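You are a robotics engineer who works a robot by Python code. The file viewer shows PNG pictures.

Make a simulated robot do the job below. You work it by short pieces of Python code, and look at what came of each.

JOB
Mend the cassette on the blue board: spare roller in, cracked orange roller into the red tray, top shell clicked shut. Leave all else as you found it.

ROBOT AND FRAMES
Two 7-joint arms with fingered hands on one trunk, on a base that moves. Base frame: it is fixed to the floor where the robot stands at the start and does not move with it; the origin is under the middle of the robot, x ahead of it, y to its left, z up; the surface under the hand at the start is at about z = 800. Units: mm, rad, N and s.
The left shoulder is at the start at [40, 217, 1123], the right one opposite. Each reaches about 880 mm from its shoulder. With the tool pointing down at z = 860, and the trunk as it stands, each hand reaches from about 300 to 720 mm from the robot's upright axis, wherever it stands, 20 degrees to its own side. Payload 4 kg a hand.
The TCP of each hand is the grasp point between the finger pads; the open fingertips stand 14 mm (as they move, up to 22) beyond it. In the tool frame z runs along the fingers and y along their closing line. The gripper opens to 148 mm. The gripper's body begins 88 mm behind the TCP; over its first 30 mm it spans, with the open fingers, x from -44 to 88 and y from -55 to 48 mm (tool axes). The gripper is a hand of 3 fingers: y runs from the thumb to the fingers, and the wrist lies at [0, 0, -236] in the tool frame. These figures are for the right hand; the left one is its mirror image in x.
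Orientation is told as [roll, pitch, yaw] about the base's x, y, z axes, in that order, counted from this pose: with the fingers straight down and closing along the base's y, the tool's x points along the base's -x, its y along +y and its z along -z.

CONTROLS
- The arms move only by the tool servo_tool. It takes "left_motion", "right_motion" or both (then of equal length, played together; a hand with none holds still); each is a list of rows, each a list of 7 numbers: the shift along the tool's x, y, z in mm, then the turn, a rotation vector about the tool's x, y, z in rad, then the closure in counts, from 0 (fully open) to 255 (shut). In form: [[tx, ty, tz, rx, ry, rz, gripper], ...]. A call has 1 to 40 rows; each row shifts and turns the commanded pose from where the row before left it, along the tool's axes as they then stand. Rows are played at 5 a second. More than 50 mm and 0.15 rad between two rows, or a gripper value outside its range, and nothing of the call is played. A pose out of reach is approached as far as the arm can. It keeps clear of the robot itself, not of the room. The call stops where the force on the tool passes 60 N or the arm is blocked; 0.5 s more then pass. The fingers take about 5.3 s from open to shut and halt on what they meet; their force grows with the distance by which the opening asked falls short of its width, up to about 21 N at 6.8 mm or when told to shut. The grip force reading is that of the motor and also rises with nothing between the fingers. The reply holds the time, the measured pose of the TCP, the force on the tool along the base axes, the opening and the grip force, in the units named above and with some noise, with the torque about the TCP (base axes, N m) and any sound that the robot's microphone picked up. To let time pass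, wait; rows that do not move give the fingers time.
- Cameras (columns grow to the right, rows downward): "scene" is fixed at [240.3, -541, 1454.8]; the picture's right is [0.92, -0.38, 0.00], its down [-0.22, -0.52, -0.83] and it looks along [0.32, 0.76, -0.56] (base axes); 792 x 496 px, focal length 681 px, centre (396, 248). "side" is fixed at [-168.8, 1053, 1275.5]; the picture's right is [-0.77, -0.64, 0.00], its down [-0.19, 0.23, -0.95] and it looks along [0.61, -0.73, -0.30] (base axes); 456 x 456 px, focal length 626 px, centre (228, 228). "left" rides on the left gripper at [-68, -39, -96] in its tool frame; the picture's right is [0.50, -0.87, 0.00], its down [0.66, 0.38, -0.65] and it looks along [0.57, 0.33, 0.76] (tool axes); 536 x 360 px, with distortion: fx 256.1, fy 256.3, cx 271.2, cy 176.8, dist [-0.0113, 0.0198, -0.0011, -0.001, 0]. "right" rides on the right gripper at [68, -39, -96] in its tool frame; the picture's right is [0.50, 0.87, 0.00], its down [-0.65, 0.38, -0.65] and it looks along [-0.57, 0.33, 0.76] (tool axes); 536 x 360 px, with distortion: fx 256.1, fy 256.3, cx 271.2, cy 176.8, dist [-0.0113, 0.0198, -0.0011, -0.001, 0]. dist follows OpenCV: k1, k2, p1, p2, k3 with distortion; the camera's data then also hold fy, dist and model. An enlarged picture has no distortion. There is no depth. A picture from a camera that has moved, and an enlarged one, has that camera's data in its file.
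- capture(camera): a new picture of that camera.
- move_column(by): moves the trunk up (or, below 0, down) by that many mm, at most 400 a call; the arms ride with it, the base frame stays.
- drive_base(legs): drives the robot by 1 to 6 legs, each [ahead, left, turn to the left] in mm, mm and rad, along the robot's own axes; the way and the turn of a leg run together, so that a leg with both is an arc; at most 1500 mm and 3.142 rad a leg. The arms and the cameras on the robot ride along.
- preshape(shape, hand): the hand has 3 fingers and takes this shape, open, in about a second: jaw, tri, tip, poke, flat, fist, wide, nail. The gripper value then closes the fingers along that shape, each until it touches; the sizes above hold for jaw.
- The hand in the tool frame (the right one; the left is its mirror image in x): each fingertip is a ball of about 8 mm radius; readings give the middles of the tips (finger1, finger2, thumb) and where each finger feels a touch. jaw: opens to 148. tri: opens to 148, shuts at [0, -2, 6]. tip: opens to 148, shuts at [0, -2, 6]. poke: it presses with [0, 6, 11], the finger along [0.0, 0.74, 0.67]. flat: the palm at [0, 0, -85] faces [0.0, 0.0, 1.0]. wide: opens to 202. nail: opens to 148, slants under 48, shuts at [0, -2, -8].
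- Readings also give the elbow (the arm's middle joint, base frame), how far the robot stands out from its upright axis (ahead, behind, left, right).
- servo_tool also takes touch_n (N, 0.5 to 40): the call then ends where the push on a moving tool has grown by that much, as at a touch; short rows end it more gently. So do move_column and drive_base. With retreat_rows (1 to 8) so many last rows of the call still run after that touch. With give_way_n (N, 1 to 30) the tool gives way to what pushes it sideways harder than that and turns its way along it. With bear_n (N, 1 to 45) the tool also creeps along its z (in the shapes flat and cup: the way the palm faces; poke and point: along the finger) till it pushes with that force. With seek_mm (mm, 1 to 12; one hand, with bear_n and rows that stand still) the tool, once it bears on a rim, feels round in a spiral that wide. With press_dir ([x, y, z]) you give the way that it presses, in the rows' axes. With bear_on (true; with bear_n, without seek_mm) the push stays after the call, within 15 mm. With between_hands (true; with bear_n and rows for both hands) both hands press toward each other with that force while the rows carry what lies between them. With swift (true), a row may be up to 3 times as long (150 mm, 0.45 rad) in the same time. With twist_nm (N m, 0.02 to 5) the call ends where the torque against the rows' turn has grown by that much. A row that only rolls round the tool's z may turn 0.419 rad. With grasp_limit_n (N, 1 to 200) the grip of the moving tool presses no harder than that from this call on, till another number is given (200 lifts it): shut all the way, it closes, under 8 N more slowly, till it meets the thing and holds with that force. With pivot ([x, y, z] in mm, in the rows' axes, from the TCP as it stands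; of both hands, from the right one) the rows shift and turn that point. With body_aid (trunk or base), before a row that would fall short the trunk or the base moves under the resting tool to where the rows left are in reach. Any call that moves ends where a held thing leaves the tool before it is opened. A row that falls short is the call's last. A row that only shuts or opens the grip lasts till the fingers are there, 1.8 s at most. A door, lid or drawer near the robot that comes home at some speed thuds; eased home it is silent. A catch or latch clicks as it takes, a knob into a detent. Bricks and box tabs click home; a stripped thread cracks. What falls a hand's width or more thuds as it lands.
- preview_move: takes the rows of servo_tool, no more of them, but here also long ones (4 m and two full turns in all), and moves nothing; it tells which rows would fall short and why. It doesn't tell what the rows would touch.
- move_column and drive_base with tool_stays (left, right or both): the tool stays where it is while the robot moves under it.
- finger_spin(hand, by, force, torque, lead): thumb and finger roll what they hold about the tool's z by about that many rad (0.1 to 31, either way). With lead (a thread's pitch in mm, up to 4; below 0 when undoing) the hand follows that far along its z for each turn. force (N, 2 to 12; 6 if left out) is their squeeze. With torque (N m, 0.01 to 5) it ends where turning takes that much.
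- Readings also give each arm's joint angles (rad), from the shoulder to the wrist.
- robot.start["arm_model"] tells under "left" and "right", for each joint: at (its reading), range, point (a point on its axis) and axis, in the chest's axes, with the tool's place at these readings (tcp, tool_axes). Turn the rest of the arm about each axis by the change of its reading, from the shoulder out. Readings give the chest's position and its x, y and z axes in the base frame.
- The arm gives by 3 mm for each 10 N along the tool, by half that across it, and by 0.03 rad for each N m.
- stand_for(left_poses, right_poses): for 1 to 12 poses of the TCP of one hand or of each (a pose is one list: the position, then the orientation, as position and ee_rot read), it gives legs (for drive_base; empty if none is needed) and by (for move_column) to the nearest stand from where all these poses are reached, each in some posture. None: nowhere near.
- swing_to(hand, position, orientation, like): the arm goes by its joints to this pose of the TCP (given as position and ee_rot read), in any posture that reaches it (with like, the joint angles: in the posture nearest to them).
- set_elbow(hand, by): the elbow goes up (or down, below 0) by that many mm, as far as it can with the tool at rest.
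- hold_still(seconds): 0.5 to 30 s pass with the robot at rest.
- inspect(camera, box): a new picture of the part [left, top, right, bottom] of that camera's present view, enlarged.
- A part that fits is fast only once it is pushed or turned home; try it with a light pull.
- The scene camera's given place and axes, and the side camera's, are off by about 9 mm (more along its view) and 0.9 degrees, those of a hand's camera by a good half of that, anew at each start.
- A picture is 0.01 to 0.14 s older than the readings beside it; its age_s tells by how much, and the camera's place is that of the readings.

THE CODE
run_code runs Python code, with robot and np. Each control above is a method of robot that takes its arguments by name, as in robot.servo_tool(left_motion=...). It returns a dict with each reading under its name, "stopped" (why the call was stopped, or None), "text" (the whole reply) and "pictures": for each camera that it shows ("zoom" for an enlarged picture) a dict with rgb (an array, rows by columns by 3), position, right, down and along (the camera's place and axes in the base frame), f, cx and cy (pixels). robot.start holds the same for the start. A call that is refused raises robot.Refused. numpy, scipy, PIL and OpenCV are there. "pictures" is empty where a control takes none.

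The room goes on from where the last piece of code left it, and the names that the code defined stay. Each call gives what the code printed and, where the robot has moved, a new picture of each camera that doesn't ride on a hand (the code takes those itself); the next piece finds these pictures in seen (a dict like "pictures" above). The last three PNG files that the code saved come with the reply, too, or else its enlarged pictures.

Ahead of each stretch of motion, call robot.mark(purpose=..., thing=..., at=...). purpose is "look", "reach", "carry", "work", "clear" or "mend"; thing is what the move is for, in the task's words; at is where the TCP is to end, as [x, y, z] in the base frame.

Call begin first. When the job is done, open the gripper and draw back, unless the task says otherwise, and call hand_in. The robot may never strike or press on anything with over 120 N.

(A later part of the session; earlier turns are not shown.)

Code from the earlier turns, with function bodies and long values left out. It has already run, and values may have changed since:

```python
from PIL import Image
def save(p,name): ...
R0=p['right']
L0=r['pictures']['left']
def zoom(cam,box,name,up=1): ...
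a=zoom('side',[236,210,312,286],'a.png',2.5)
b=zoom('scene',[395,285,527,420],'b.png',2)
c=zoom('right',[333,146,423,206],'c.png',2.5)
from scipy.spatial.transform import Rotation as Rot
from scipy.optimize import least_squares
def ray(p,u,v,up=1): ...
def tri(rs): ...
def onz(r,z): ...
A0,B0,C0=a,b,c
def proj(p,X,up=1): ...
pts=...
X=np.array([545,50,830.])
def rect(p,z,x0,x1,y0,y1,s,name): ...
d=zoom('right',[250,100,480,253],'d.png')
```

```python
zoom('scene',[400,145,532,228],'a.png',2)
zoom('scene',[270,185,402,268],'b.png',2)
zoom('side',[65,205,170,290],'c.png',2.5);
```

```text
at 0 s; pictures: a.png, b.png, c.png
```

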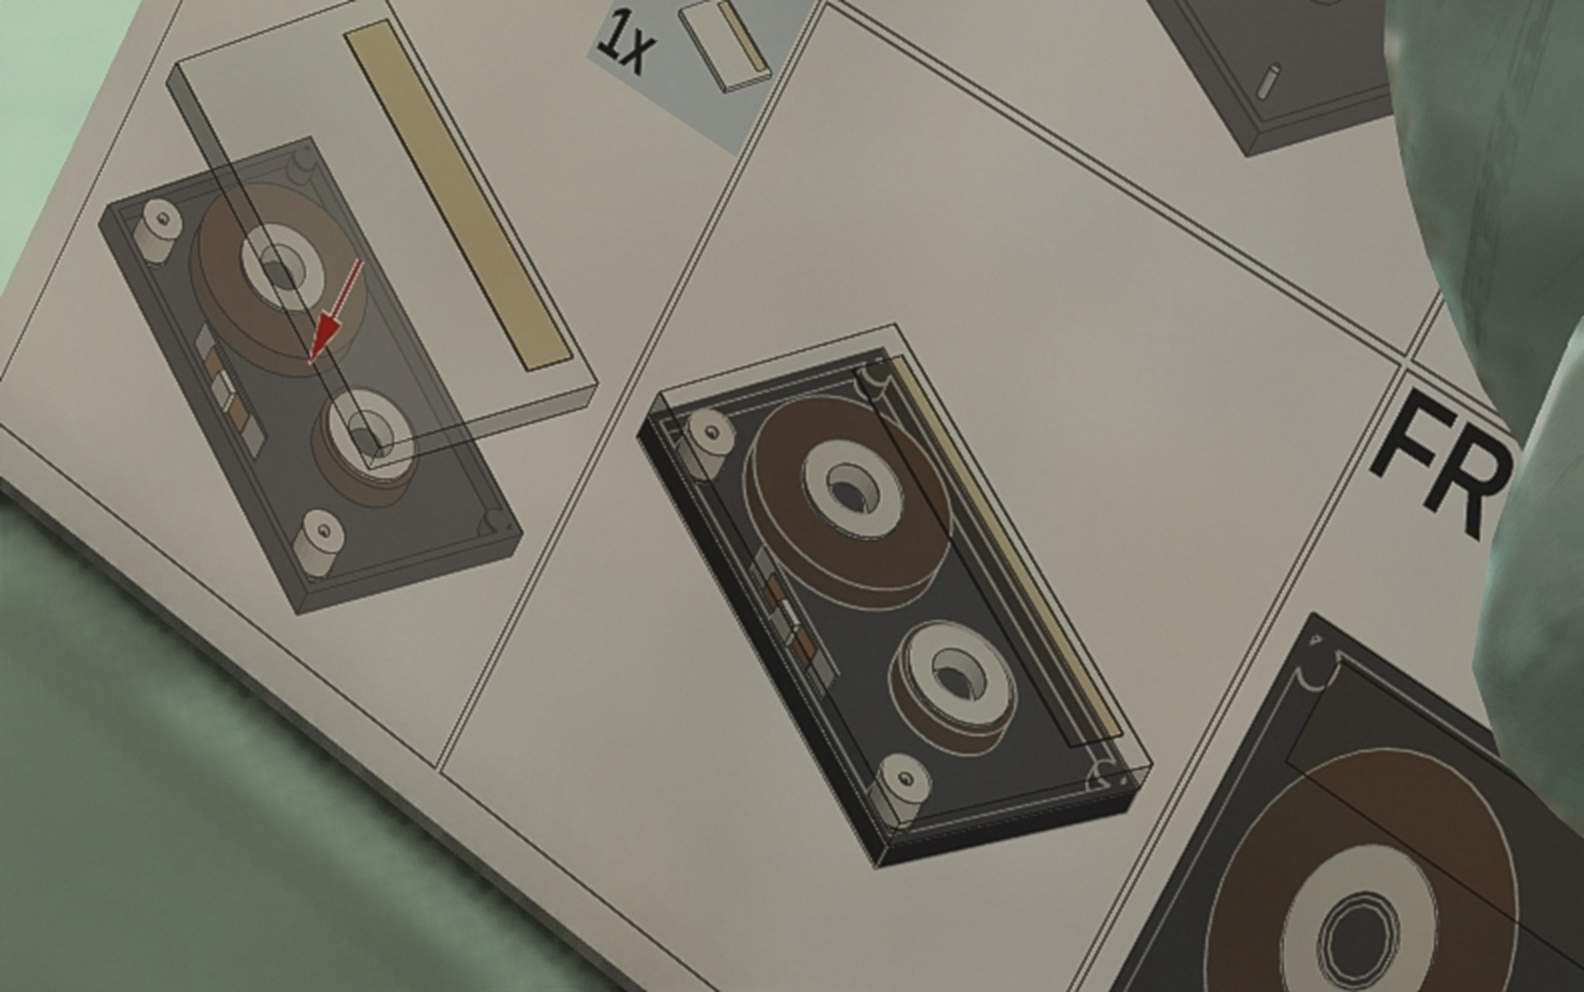

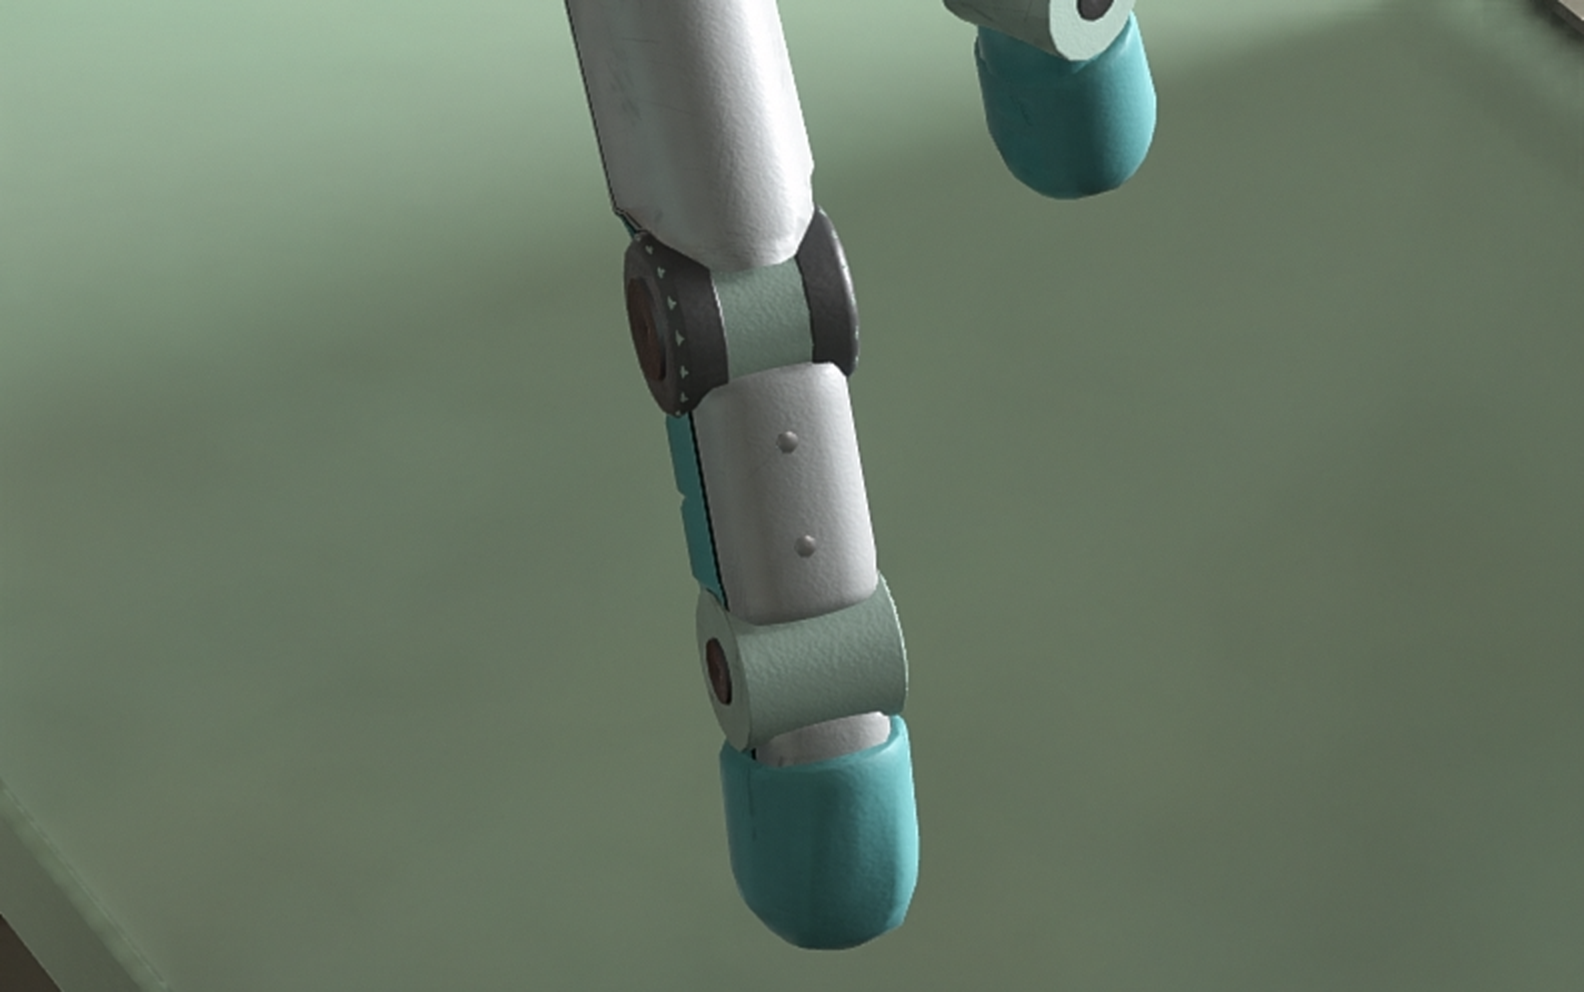

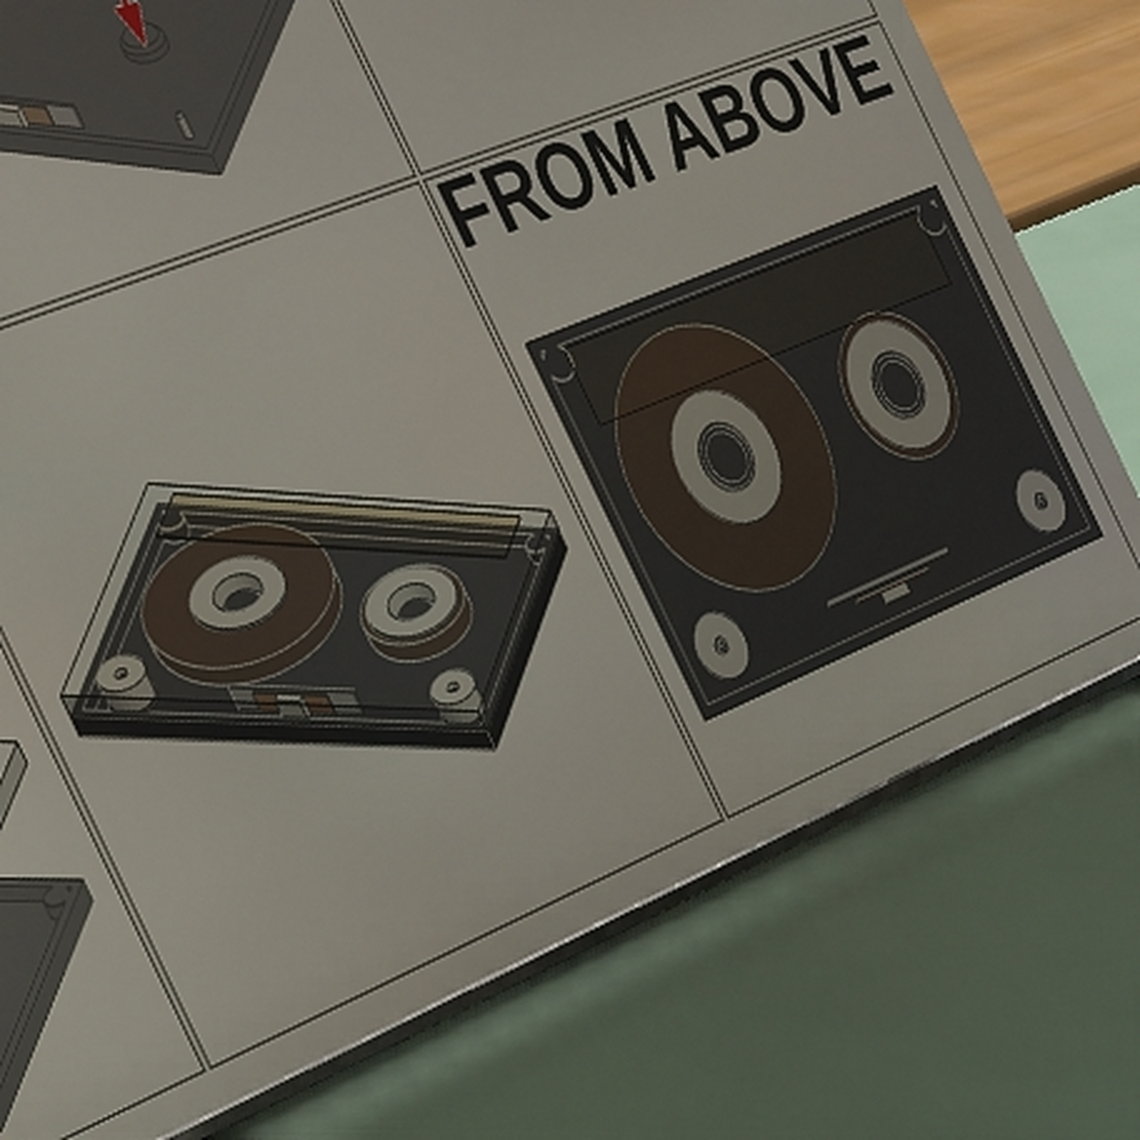

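```python
import cv2
R00=np.diag([-1.,1,-1])
def Rof(rpy): return Rot.from_euler('xyz',rpy).as_matrix()@R00
last=dict(robot.start)
def upd(r):
    for k,v in r.items():
        if k not in('pictures',): last[k]=v
    return r
def pose(h): return np.array(last[h+'_position'],float),Rof(last[h+'_ee_rot'])
for h,P in(('right',R0),('left',L0)):
    p,R=pose(h); print(h,R.T@(P['position']-p),[np.round(R.T@P[k],4).tolist() for k in('right','down','along')])
grip={'left':0,'right':0}
def mkrows(p0,R0_,ps,Rs,gs):
    rows=[];p=p0;R=R0_
    for q,S,g in zip(ps,Rs,gs):
        rows.append([*map(float,R.T@(q-p)),*map(float,Rot.from_matrix(R.T@S).as_rotvec()),float(g)]);p,R=q,S
    return rows
def path(h,ctrl,rpy=None,g=None,n=12,start=None,gfrac=(0,1),rfrac=(0,1)):
    p0,R0_=start or pose(h)
    P=np.array([p0]+[np.array(c,float) for c in ctrl])
    R1=R0_ if rpy is None else Rof(rpy)
    rv=Rot.from_matrix(R0_.T@R1).as_rotvec()
    g0=grip[h]; g1=g0 if g is None else g
    ps=[];Rs=[];gs=[]
    sm=lambda t:(lambda t:t*t*(3-2*t))(min(1,max(0,t)))
    for i in range(1,n+1):
        t=i/n; s=sm(t); Q=P.copy()
        while len(Q)>1: Q=Q[:-1]*(1-s)+Q[1:]*s
        ps.append(Q[0]); Rs.append(R0_@Rot.from_rotvec(rv*sm((t-rfrac[0])/(rfrac[1]-rfrac[0]))).as_matrix())
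        gs.append(g0+(g1-g0)*min(1,max(0,(t-gfrac[0])/(gfrac[1]-gfrac[0]))))
    return mkrows(p0,R0_,ps,Rs,gs)
def show(r,h):
    print('stopped:',r['stopped'])
    for l in r['text'].split('\n'):
        o='left' if h=='right' else 'right'
        if not l.startswith((o+'_','trunk','stands','chest axes')): print(' ',l)
def play(h,rows,quiet=False,**kw):
    r=upd(robot.servo_tool(**{h+'_motion':rows},**kw)); grip[h]=rows[-1][6]
    if not quiet: show(r,h)
    return r
YAW=np.radians(8.4)
rows=path('right',[[575,-40,1030],[585,-7,915]],[0,0,YAW],g=85,n=14)
print(robot.preview_move(right_motion=rows)['text'])
Rfull0=zoom('right',[0,0,536,360],'a.png',2)
Lfull0=zoom('left',[0,0,536,360],'b.png',2)
print(Rfull0['f'],Rfull0['cx'],Rfull0['cy'])
```

```text
right [ 66.7  -38.2  -98.94] [[0.5002, 0.8659, 0.0012], [-0.6549, 0.3793, -0.6537], [-0.5664, 0.3262, 0.7568]]
left [-68.1  -39.8  -96.27] [[0.5009, -0.8655, -0.0008], [0.6548, 0.3795, -0.6536], [0.566, 0.3269, 0.7568]]
every row is in reach
right fingertips at the last pose, as now bent (base frame): [[508.0, 23.0, 910.0], [648.0, 44.0, 911.0], [596.0, -88.0, 911.0]]
254.2 270.1 175.0
at 0 s; pictures: scene, side, a.png, b.png
```

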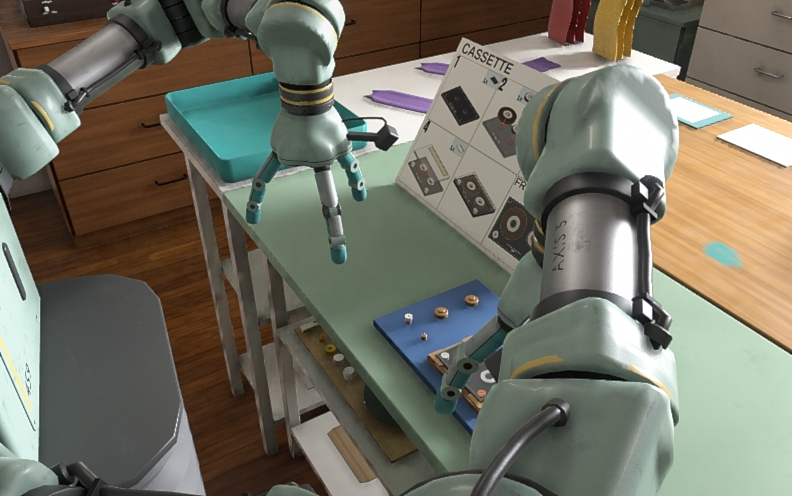

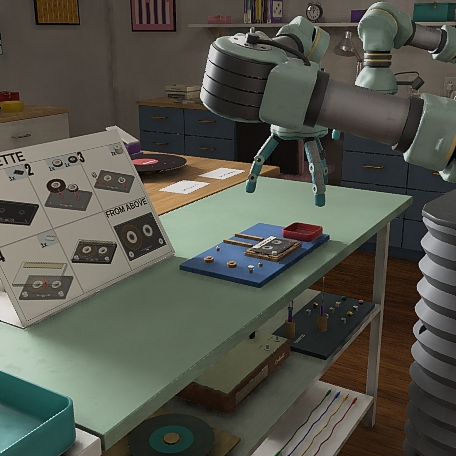

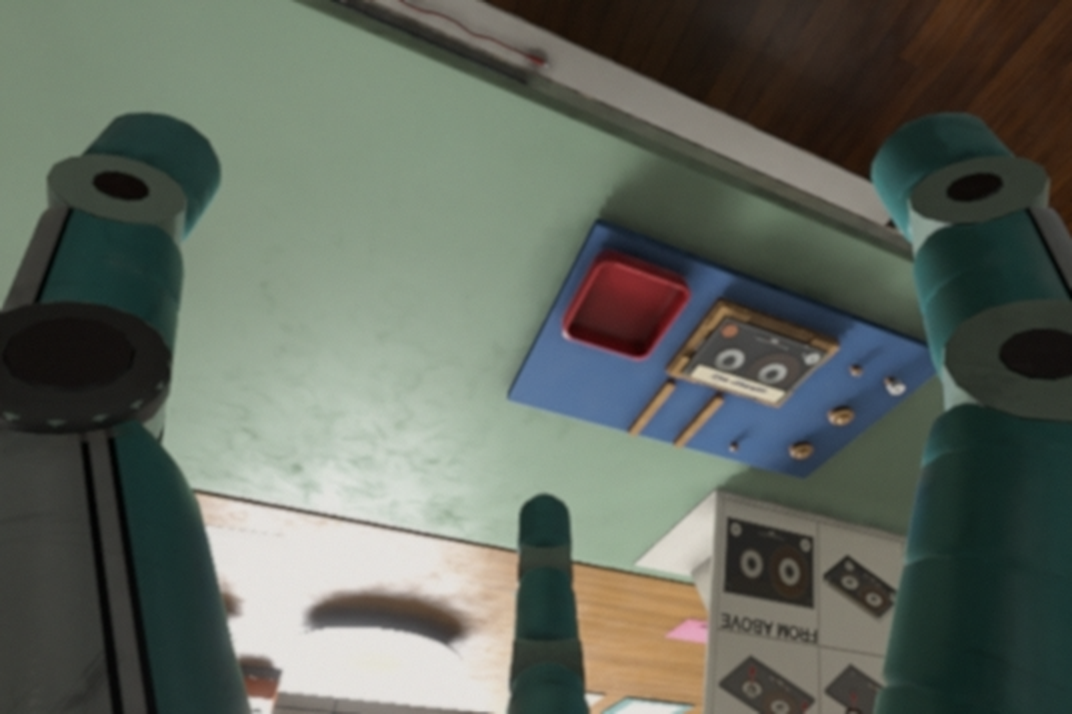

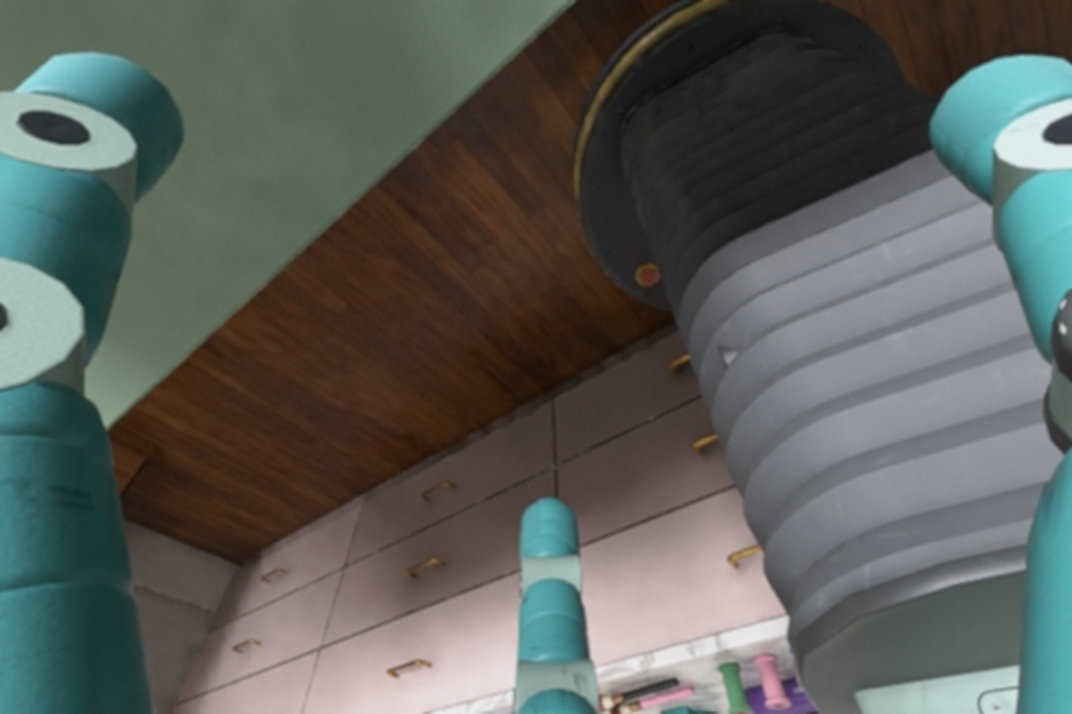

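```python
views=[]
def keep(h,p,tag):
    q=dict(p); q['tcp'],q['R']=pose(h); q['tips']=np.array(last[h+'_fingertips']); q['tag']=tag; q['hand']=h; views.append(q); return q
keep('right',C0,'start_cass'); keep('right',Rfull0,'start_full'); keep('left',Lfull0,'start_full'); keep('right',d,'start_board')
S_tips0=zoom('side',[240,140,335,215],'s_tips0.png',2.5)
robot.mark(purpose='reach',thing='top shell',at=[585,-7,905])
rows=path('right',[[575,-40,1030],[585,-7,905]],[0,0,YAW],g=85,n=14)
r=play('right',rows)
V1f=keep('right',zoom('right',[0,0,536,360],'a.png',2),'hover_full')
p,R=pose('right'); print(R.T@(V1f['position']-p))
def box_at(cam,X,w,ref=None):
    P=ref or robot.capture(camera=cam)['pictures'][cam]
    H,W=P['rgb'].shape[:2]; u,v=proj(P,X); hh=w*H/W
    l=min(max(0,u-w/2),W-w); t=min(max(0,v-hh/2),H-hh)
    return [int(round(l)),int(round(t)),int(round(l+w)),int(round(t+hh))]
V1=keep('right',zoom('right',box_at('right',[580,4,833],260),'b.png',3),'hover')
S1=zoom('side',box_at('side',[583,0,870],76),'c.png',2.5)
```

```text
stopped: None
  clock: 4.1
  right_position: [582.6, -6.4, 906.4]
  right_ee_rot: [0.002, -0.003, 0.143]
  right_contact_force: [-0.2, 0.7, 0.5]
  right_ft_torque: [0.0, -0.01, 0.0]
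  right_opening: 99.5
  right_gripper_force: 0.0
  right_shape: jaw
  right_fingertips: [[49.8, 29.1, 5.6], [-49.7, 28.3, 6.1], [-0.3, -56.7, 5.9]]
  right_joint angles: [1.587, 0.115, -1.518, 1.131, -2.238, 1.984, 1.791]
  right_elbow: [406.4, -228.7, 1129.1]
  right joints allow a turn about the tool's z of: [1.396, -4.887]
  robot x, y, heading: [2.6, 0.4, 0.002]
  chest position: [5.9, 1.0, 1122.2]
[ 66.53 -40.09 -97.68]
at 4 s; pictures: scene, side, a.png, b.png, c.png
```

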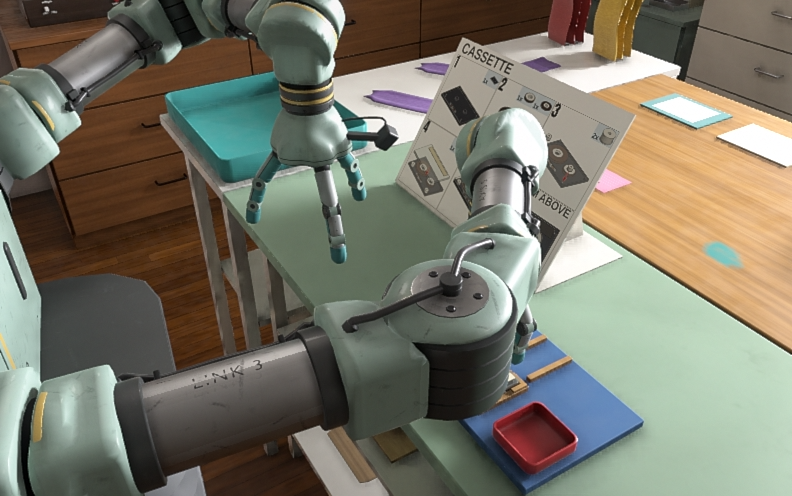

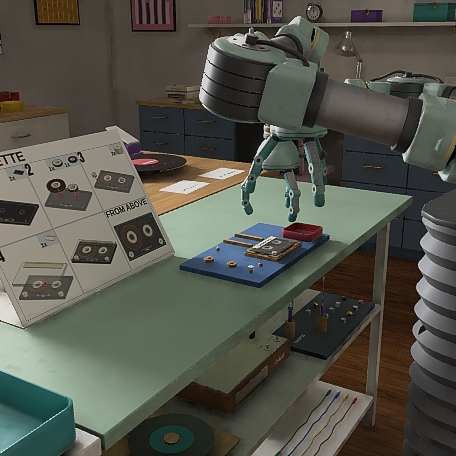

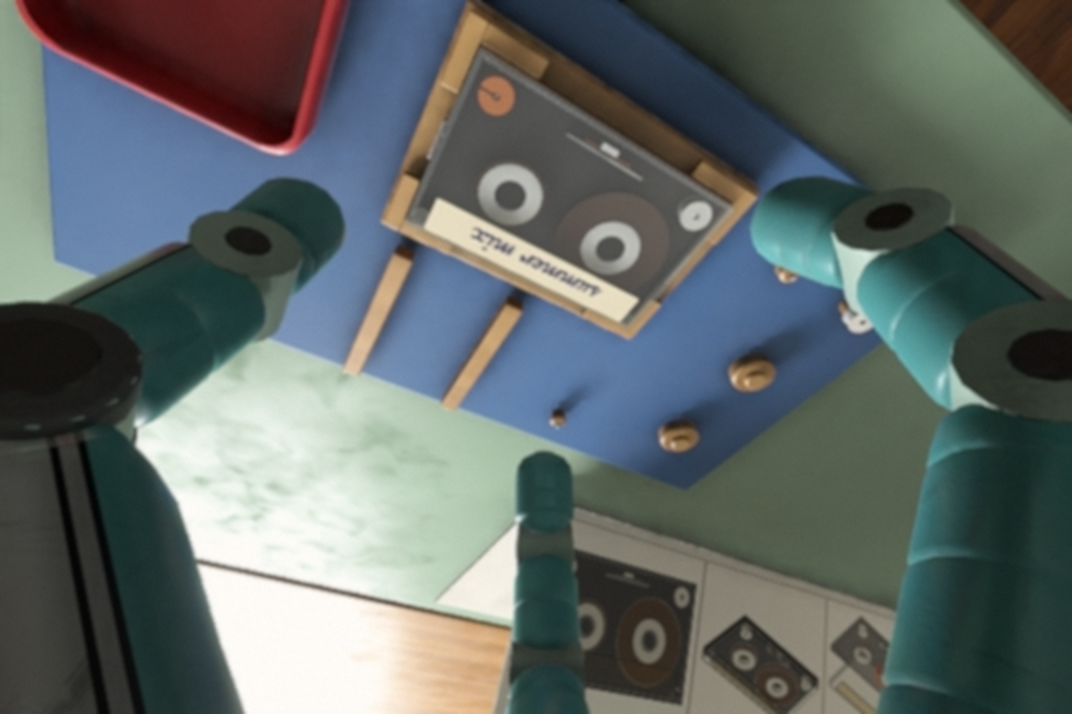

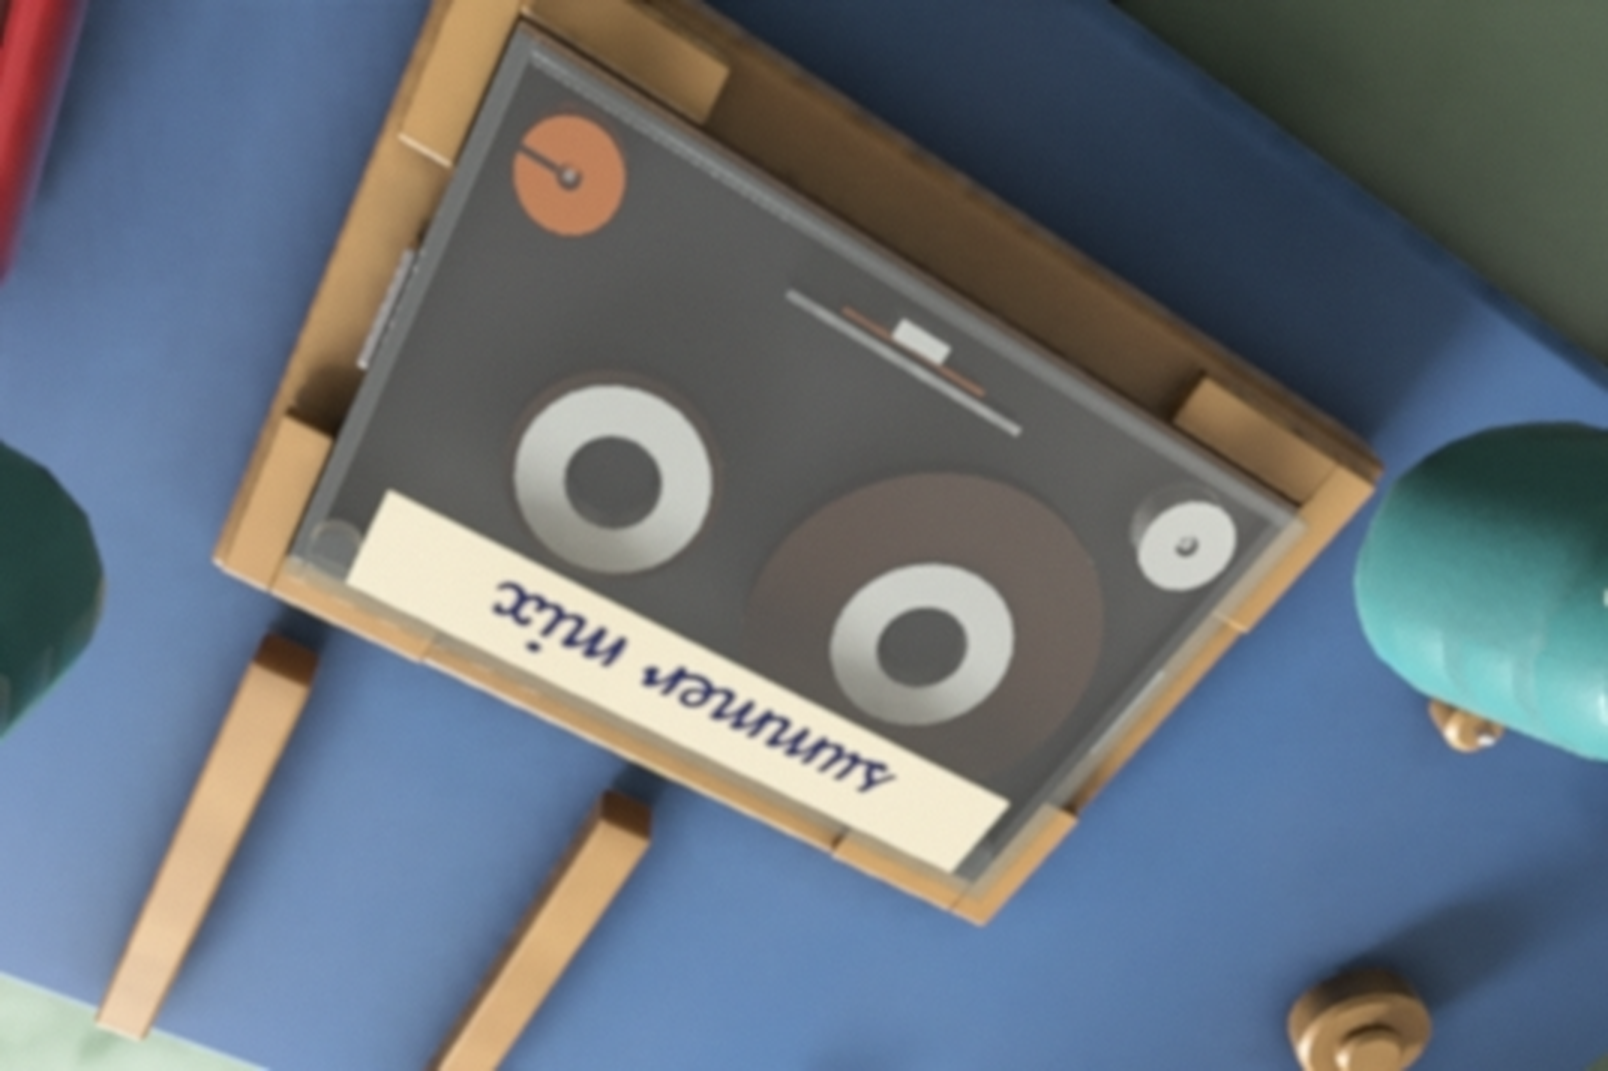

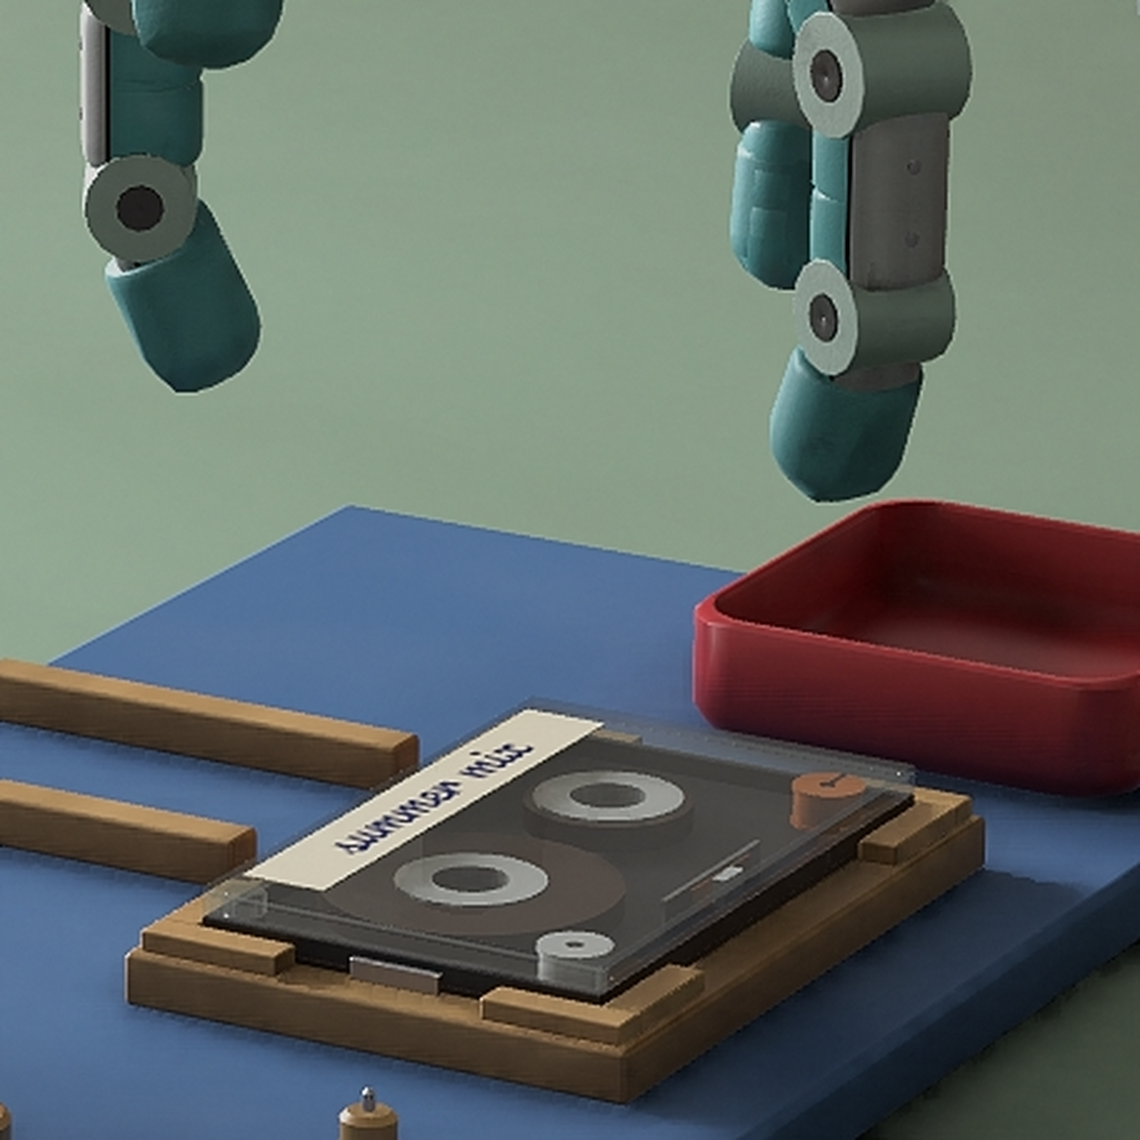

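```python
def camR(p): 
    M=np.stack([p['right'],p['down'],p['along']],1); U,_,Vt=np.linalg.svd(M); return U@Vt
def _nom(sx):
    al=np.array([-0.5664*sx,0.3270,0.7565]); al/=np.linalg.norm(al); ri=np.array([0.5,0.866*sx,0]); ri-=al*(ri@al); ri/=np.linalg.norm(ri)
    return np.array([68.*sx,-39.2,-96]),np.stack([ri,np.cross(al,ri),al],1)
NOM={'right':_nom(1),'left':_nom(-1)}
def toolof(p,h):
    t,M=NOM[h]; R=camR(p)@M.T; return np.array(p['position'])-R@t,R
def rpy(R): return Rot.from_matrix(R@R00.T).as_euler('xyz')
def corr(p,dx):
    q=dict(p); M=camR(p); q['position']=np.array(p['position'])+M@dx[:3]; M=M@Rot.from_rotvec(dx[3:6]).as_matrix()
    q['right'],q['down'],q['along']=M.T; return q
for v in (C0,V1): t,R=toolof(v,'right'); print(t,rpy(R)*1000)
obs=[]
def add(view,cam,up,sig,dct):
    for k,uv in dct.items(): obs.append((view,cam,up,sig,k,np.array(uv,float)))
add(A0,'side',2.5,1.5,dict(orange=(828,470),white=(575,629),spare=(222,846),hubS=(607,481),hubL=(471,564),labNR=(606,407),labFR=(527,394),labFL=(243,560),labNL=(324,575),cNL=(623,706),cFL=(142,615),peg=(368,773)))
add(B0,'scene',2,1.5,dict(orange=(943,794),white=(675,516),spare=(407,228),hubS=(998,672),peg=(521,357)))
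add(C0,'right',2.5,2,dict(orange=(496,313),white=(1114,523),hubS=(494,533),hubL=(813,636),labNR=(268,573),labFR=(203,653),labFL=(837,847),labNL=(909,774),cFL=(856,885)))
add(V1,'right',3,2,dict(orange=(569,175),white=(1187,545),hubS=(613,481),hubL=(922,646),labNR=(388,489),labFR=(346,580),labFL=(953,873),labNL=(1010,803),cFL=(983,925),cNL=(1375,485)))
add(V1f,'right',2,1.5,dict(peg=(793,279)))
# hand marks: (view,cam,up,sig,toolview,key,finger angle,side,uv)
a1,a2=np.radians(30),np.radians(150)
hob=[(V1f,'right',2,1.5,V1,'d100',a1,-1,(890,217)),(S1,'side',2.5,1.5,V1,'d100',a1,1,(823,317)),(S1,'side',2.5,1.5,V1,'d100',a2,-1,(141,208)),
(V1f,'right',2,4,V1,'m100',a1,-1,(1058,354)),(S1,'side',2.5,1.5,V1,'m100',a1,1,(826,74))]
tob=[(S1,'side',2.5,6,V1,[-49.7,28.7,6],(192,333)),(S1,'side',2.5,6,V1,[49.7,28.7,6],(836,440)),
(V1f,'right',2,4,V1,[-49.7,28.7,6],(544,478)),(V1f,'right',2,6,V1,[49.7,28.7,6],(802,226)),(V1f,'right',2,6,V1,[0,-57.4,6],(293,227)),
(Rfull0,'right',2,4,Rfull0,[-71,41,6],(544.5,518)),(Rfull0,'right',2,8,Rfull0,[71,41,6],(940,170)),(Rfull0,'right',2,8,Rfull0,[0,-82,6],(152,170))]
names=sorted({o[4] for o in obs}); cams=['side','scene','right']
X0={k:tri([ray(o[0],*o[5],o[2]) for o in obs if o[4]==k])[0] for k in names}
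def unpack(x):
    D={c:x[6*i:6*i+6]*[1,1,1,1e-3,1e-3,1e-3] for i,c in enumerate(cams)}; n=6*len(cams)
    W={k:x[n+3*i:n+3*i+3] for i,k in enumerate(names)}; n+=3*len(names)
    return D,W,{'d100':x[n:n+3],'m100':x[n+3:n+6]}
def res(x):
    D,W,H=unpack(x); r=[]
    for v,cam,up,sig,k,uv in obs: r+=list((proj(corr(v,D[cam]),W[k],up)-uv)/sig)
    for v,cam,up,sig,tv,k,an,sd,uv in hob:
        t,R=toolof(tv,'right'); rho,hh,w=H[k]
        P=np.array([rho*np.cos(an)-sd*w*np.sin(an),rho*np.sin(an)+sd*w*np.cos(an),hh])
        r+=list((proj(corr(v,D[cam]),t+R@P,up)-uv)/sig)
    for v,cam,up,sig,tv,P,uv in tob:
        t,R=toolof(tv,'right'); r+=list((proj(corr(v,D[cam]),t+R@np.array(P),up)-uv)/sig)
    for c in cams: r+=list(D[c]/([9,9,12,.012,.012,.012] if c!='right' else [4,4,6,.007,.007,.007]))
    r+=[(H['d100'][2]-8.5)/1,(H['m100'][2]-9.5)/1]
    return np.array(r)
x0=np.concatenate([np.zeros(18)]+[X0[k] for k in names]+[[65,-12,8.5,65,-48,9.5]])
s=least_squares(res,x0); D,W,H=unpack(s.x)
print('rms',np.sqrt(np.mean(s.fun**2))); print(s.fun)
for c in cams: print(c,D[c]*[1,1,1,1e3,1e3,1e3])
for k in names: print(k,W[k])
print(H)
for u,v in(('labFR','labFL'),('labNR','labNL'),('orange','white'),('hubS','hubL')):
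    e=W[v]-W[u]; print(u,np.linalg.norm(e),np.degrees(np.arctan2(-e[0],e[1])),(W[u]+W[v])/2)
```

```text
[ 495.41 -249.51 1044.8 ] [0.7  1.82 0.28]
[584.04  -7.19 907.94] [  1.35  -1.23 142.59]
rms 0.4903418110904978
[-0.52 -0.01  0.12 -0.11  0.02  0.02  0.42  0.25  0.2   0.03 -0.51 -0.    0.12  0.2  -0.07 -0.04 -0.07 -0.07 -0.11 -0.05  0.15  0.15  0.2   0.16
  0.1   0.07 -0.44  0.05  0.02 -0.03  0.11 -0.03  0.21 -0.06  0.39  0.06 -0.65 -0.05  0.01  0.11 -0.3  -0.    0.53 -0.05  0.39 -0.3   0.04  0.05
 -0.08 -0.04  0.02  0.14 -0.25 -0.43  0.43  0.32 -0.02  0.31  0.32  0.23 -0.54 -0.38 -0.52  0.5  -0.02 -0.16  0.12 -0.06 -0.07  0.11  0.02 -0.12
  0.19  0.46 -0.16 -0.1  -0.04  0.19 -0.09 -0.32  0.14  0.14 -0.13  0.09  1.92 -0.88 -0.58 -1.13  0.23 -0.22 -1.26 -0.14  1.61 -0.53 -0.08  0.37
 -1.29 -0.6   1.92 -0.93  0.62 -0.17  1.17 -0.25 -0.31  0.19  0.05  0.49 -0.64 -0.41  0.22  0.2  -0.61 -0.91  1.16 -0.08  0.93 -0.14 -0.31 -0.43]
side [ 5.56 -1.49 14.08 -2.97 -3.75  2.3 ]
scene [ 0.46  4.4  -7.72 -4.89  2.67  2.35]
right [-2.44 -3.63  6.97 -0.54  6.51 -1.  ]
cFL [611.78  63.38 824.78]
cNL [537.12  51.55 825.43]
hubL [583.44  24.11 828.1 ]
hubS [589.82 -17.6  828.07]
labFL [604.71  49.52 830.85]
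labFR [617.49 -35.38 830.98]
labNL [591.98  47.32 830.88]
labNR [604.69 -37.42 831.2 ]
orange [566.63 -39.94 828.98]
peg [549.46  92.74 824.62]
spare [543.3  132.43 827.51]
white [554.72  38.57 828.97]
{'d100': array([ 66.37, -13.88,   8.19]), 'm100': array([ 66.62, -47.9 ,   9.07])}
labFR 85.85310455296977 8.562857255801081 [611.1    7.07 830.92]
labNR 85.68403665900705 8.527656829453893 [598.33   4.95 831.04]
orange 79.41507012879781 8.627639709734211 [560.67  -0.69 828.97]
hubS 42.188716894226346 8.701754813283431 [586.63   3.26 828.08]
at 4 s; pictures: none, as the robot has not moved
```

```python
YAW=np.radians(8.6); EX=np.array([np.cos(YAW),np.sin(YAW),0]); EY=np.array([-np.sin(YAW),np.cos(YAW),0]); CC=np.array([582.7,2.7,0])
def cpose(h):
    return toolof(robot.capture(camera=h)['pictures'][h],h)
T=CC-12.1*EY
robot.mark(purpose='reach',thing='top shell',at=[T[0],T[1],835.5])
rows=path('right',[T+[0,0,848]],[0,0,YAW],g=108,n=7,start=cpose('right'),gfrac=(0,.8))
r=play('right',rows)
t,R=cpose('right'); print(t,rpy(R)*1000)
V2f=keep('right',zoom('right',[0,0,536,360],'a.png',2),'low_full')
V2=keep('right',zoom('right',box_at('right',[577,0,833],340),'b.png',3),'low')
S2=zoom('side',[236,200,312,276],'c.png',2.5)
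q=corr(V2,D['right'])
print({k:proj(q,W[k],3).round(0).tolist() for k in names})
```

```text
stopped: None
  clock: 5.8
  right_position: [584.7, -11.2, 847.9]
  right_ee_rot: [0.0, 0.001, 0.153]
  right_contact_force: [0.0, 0.0, 0.0]
  right_ft_torque: [-0.03, 0.01, -0.01]
  right_opening: 84.6
  right_gripper_force: 0.1
  right_shape: jaw
  right_fingertips: [[44.3, 25.6, 5.5], [-44.3, 25.4, 6.3], [0.5, -51.3, 6.1]]
  right_joint angles: [1.484, 0.117, -1.532, 1.122, -2.271, 1.888, 1.819]
  right_elbow: [404.9, -229.8, 1090.7]
  right joints allow a turn about the tool's z of: [1.396, -4.887]
  robot x, y, heading: [2.6, 0.4, 0.002]
  chest position: [6.0, 1.1, 1122.2]
[585.23  -9.48 847.02] [ -0.48  -0.58 152.28]
{'cFL': [973.0, 895.0], 'cNL': [1403.0, 533.0], 'hubL': [932.0, 675.0], 'hubS': [621.0, 529.0], 'labFL': [951.0, 866.0], 'labFR': [345.0, 620.0], 'labNL': [1011.0, 811.0], 'labNR': [386.0, 539.0], 'orange': [577.0, 242.0], 'peg': [1480.0, 751.0], 'spare': [1675.0, 866.0], 'white': [1210.0, 592.0]}
at 6 s; pictures: scene, side, a.png, b.png, c.png
```

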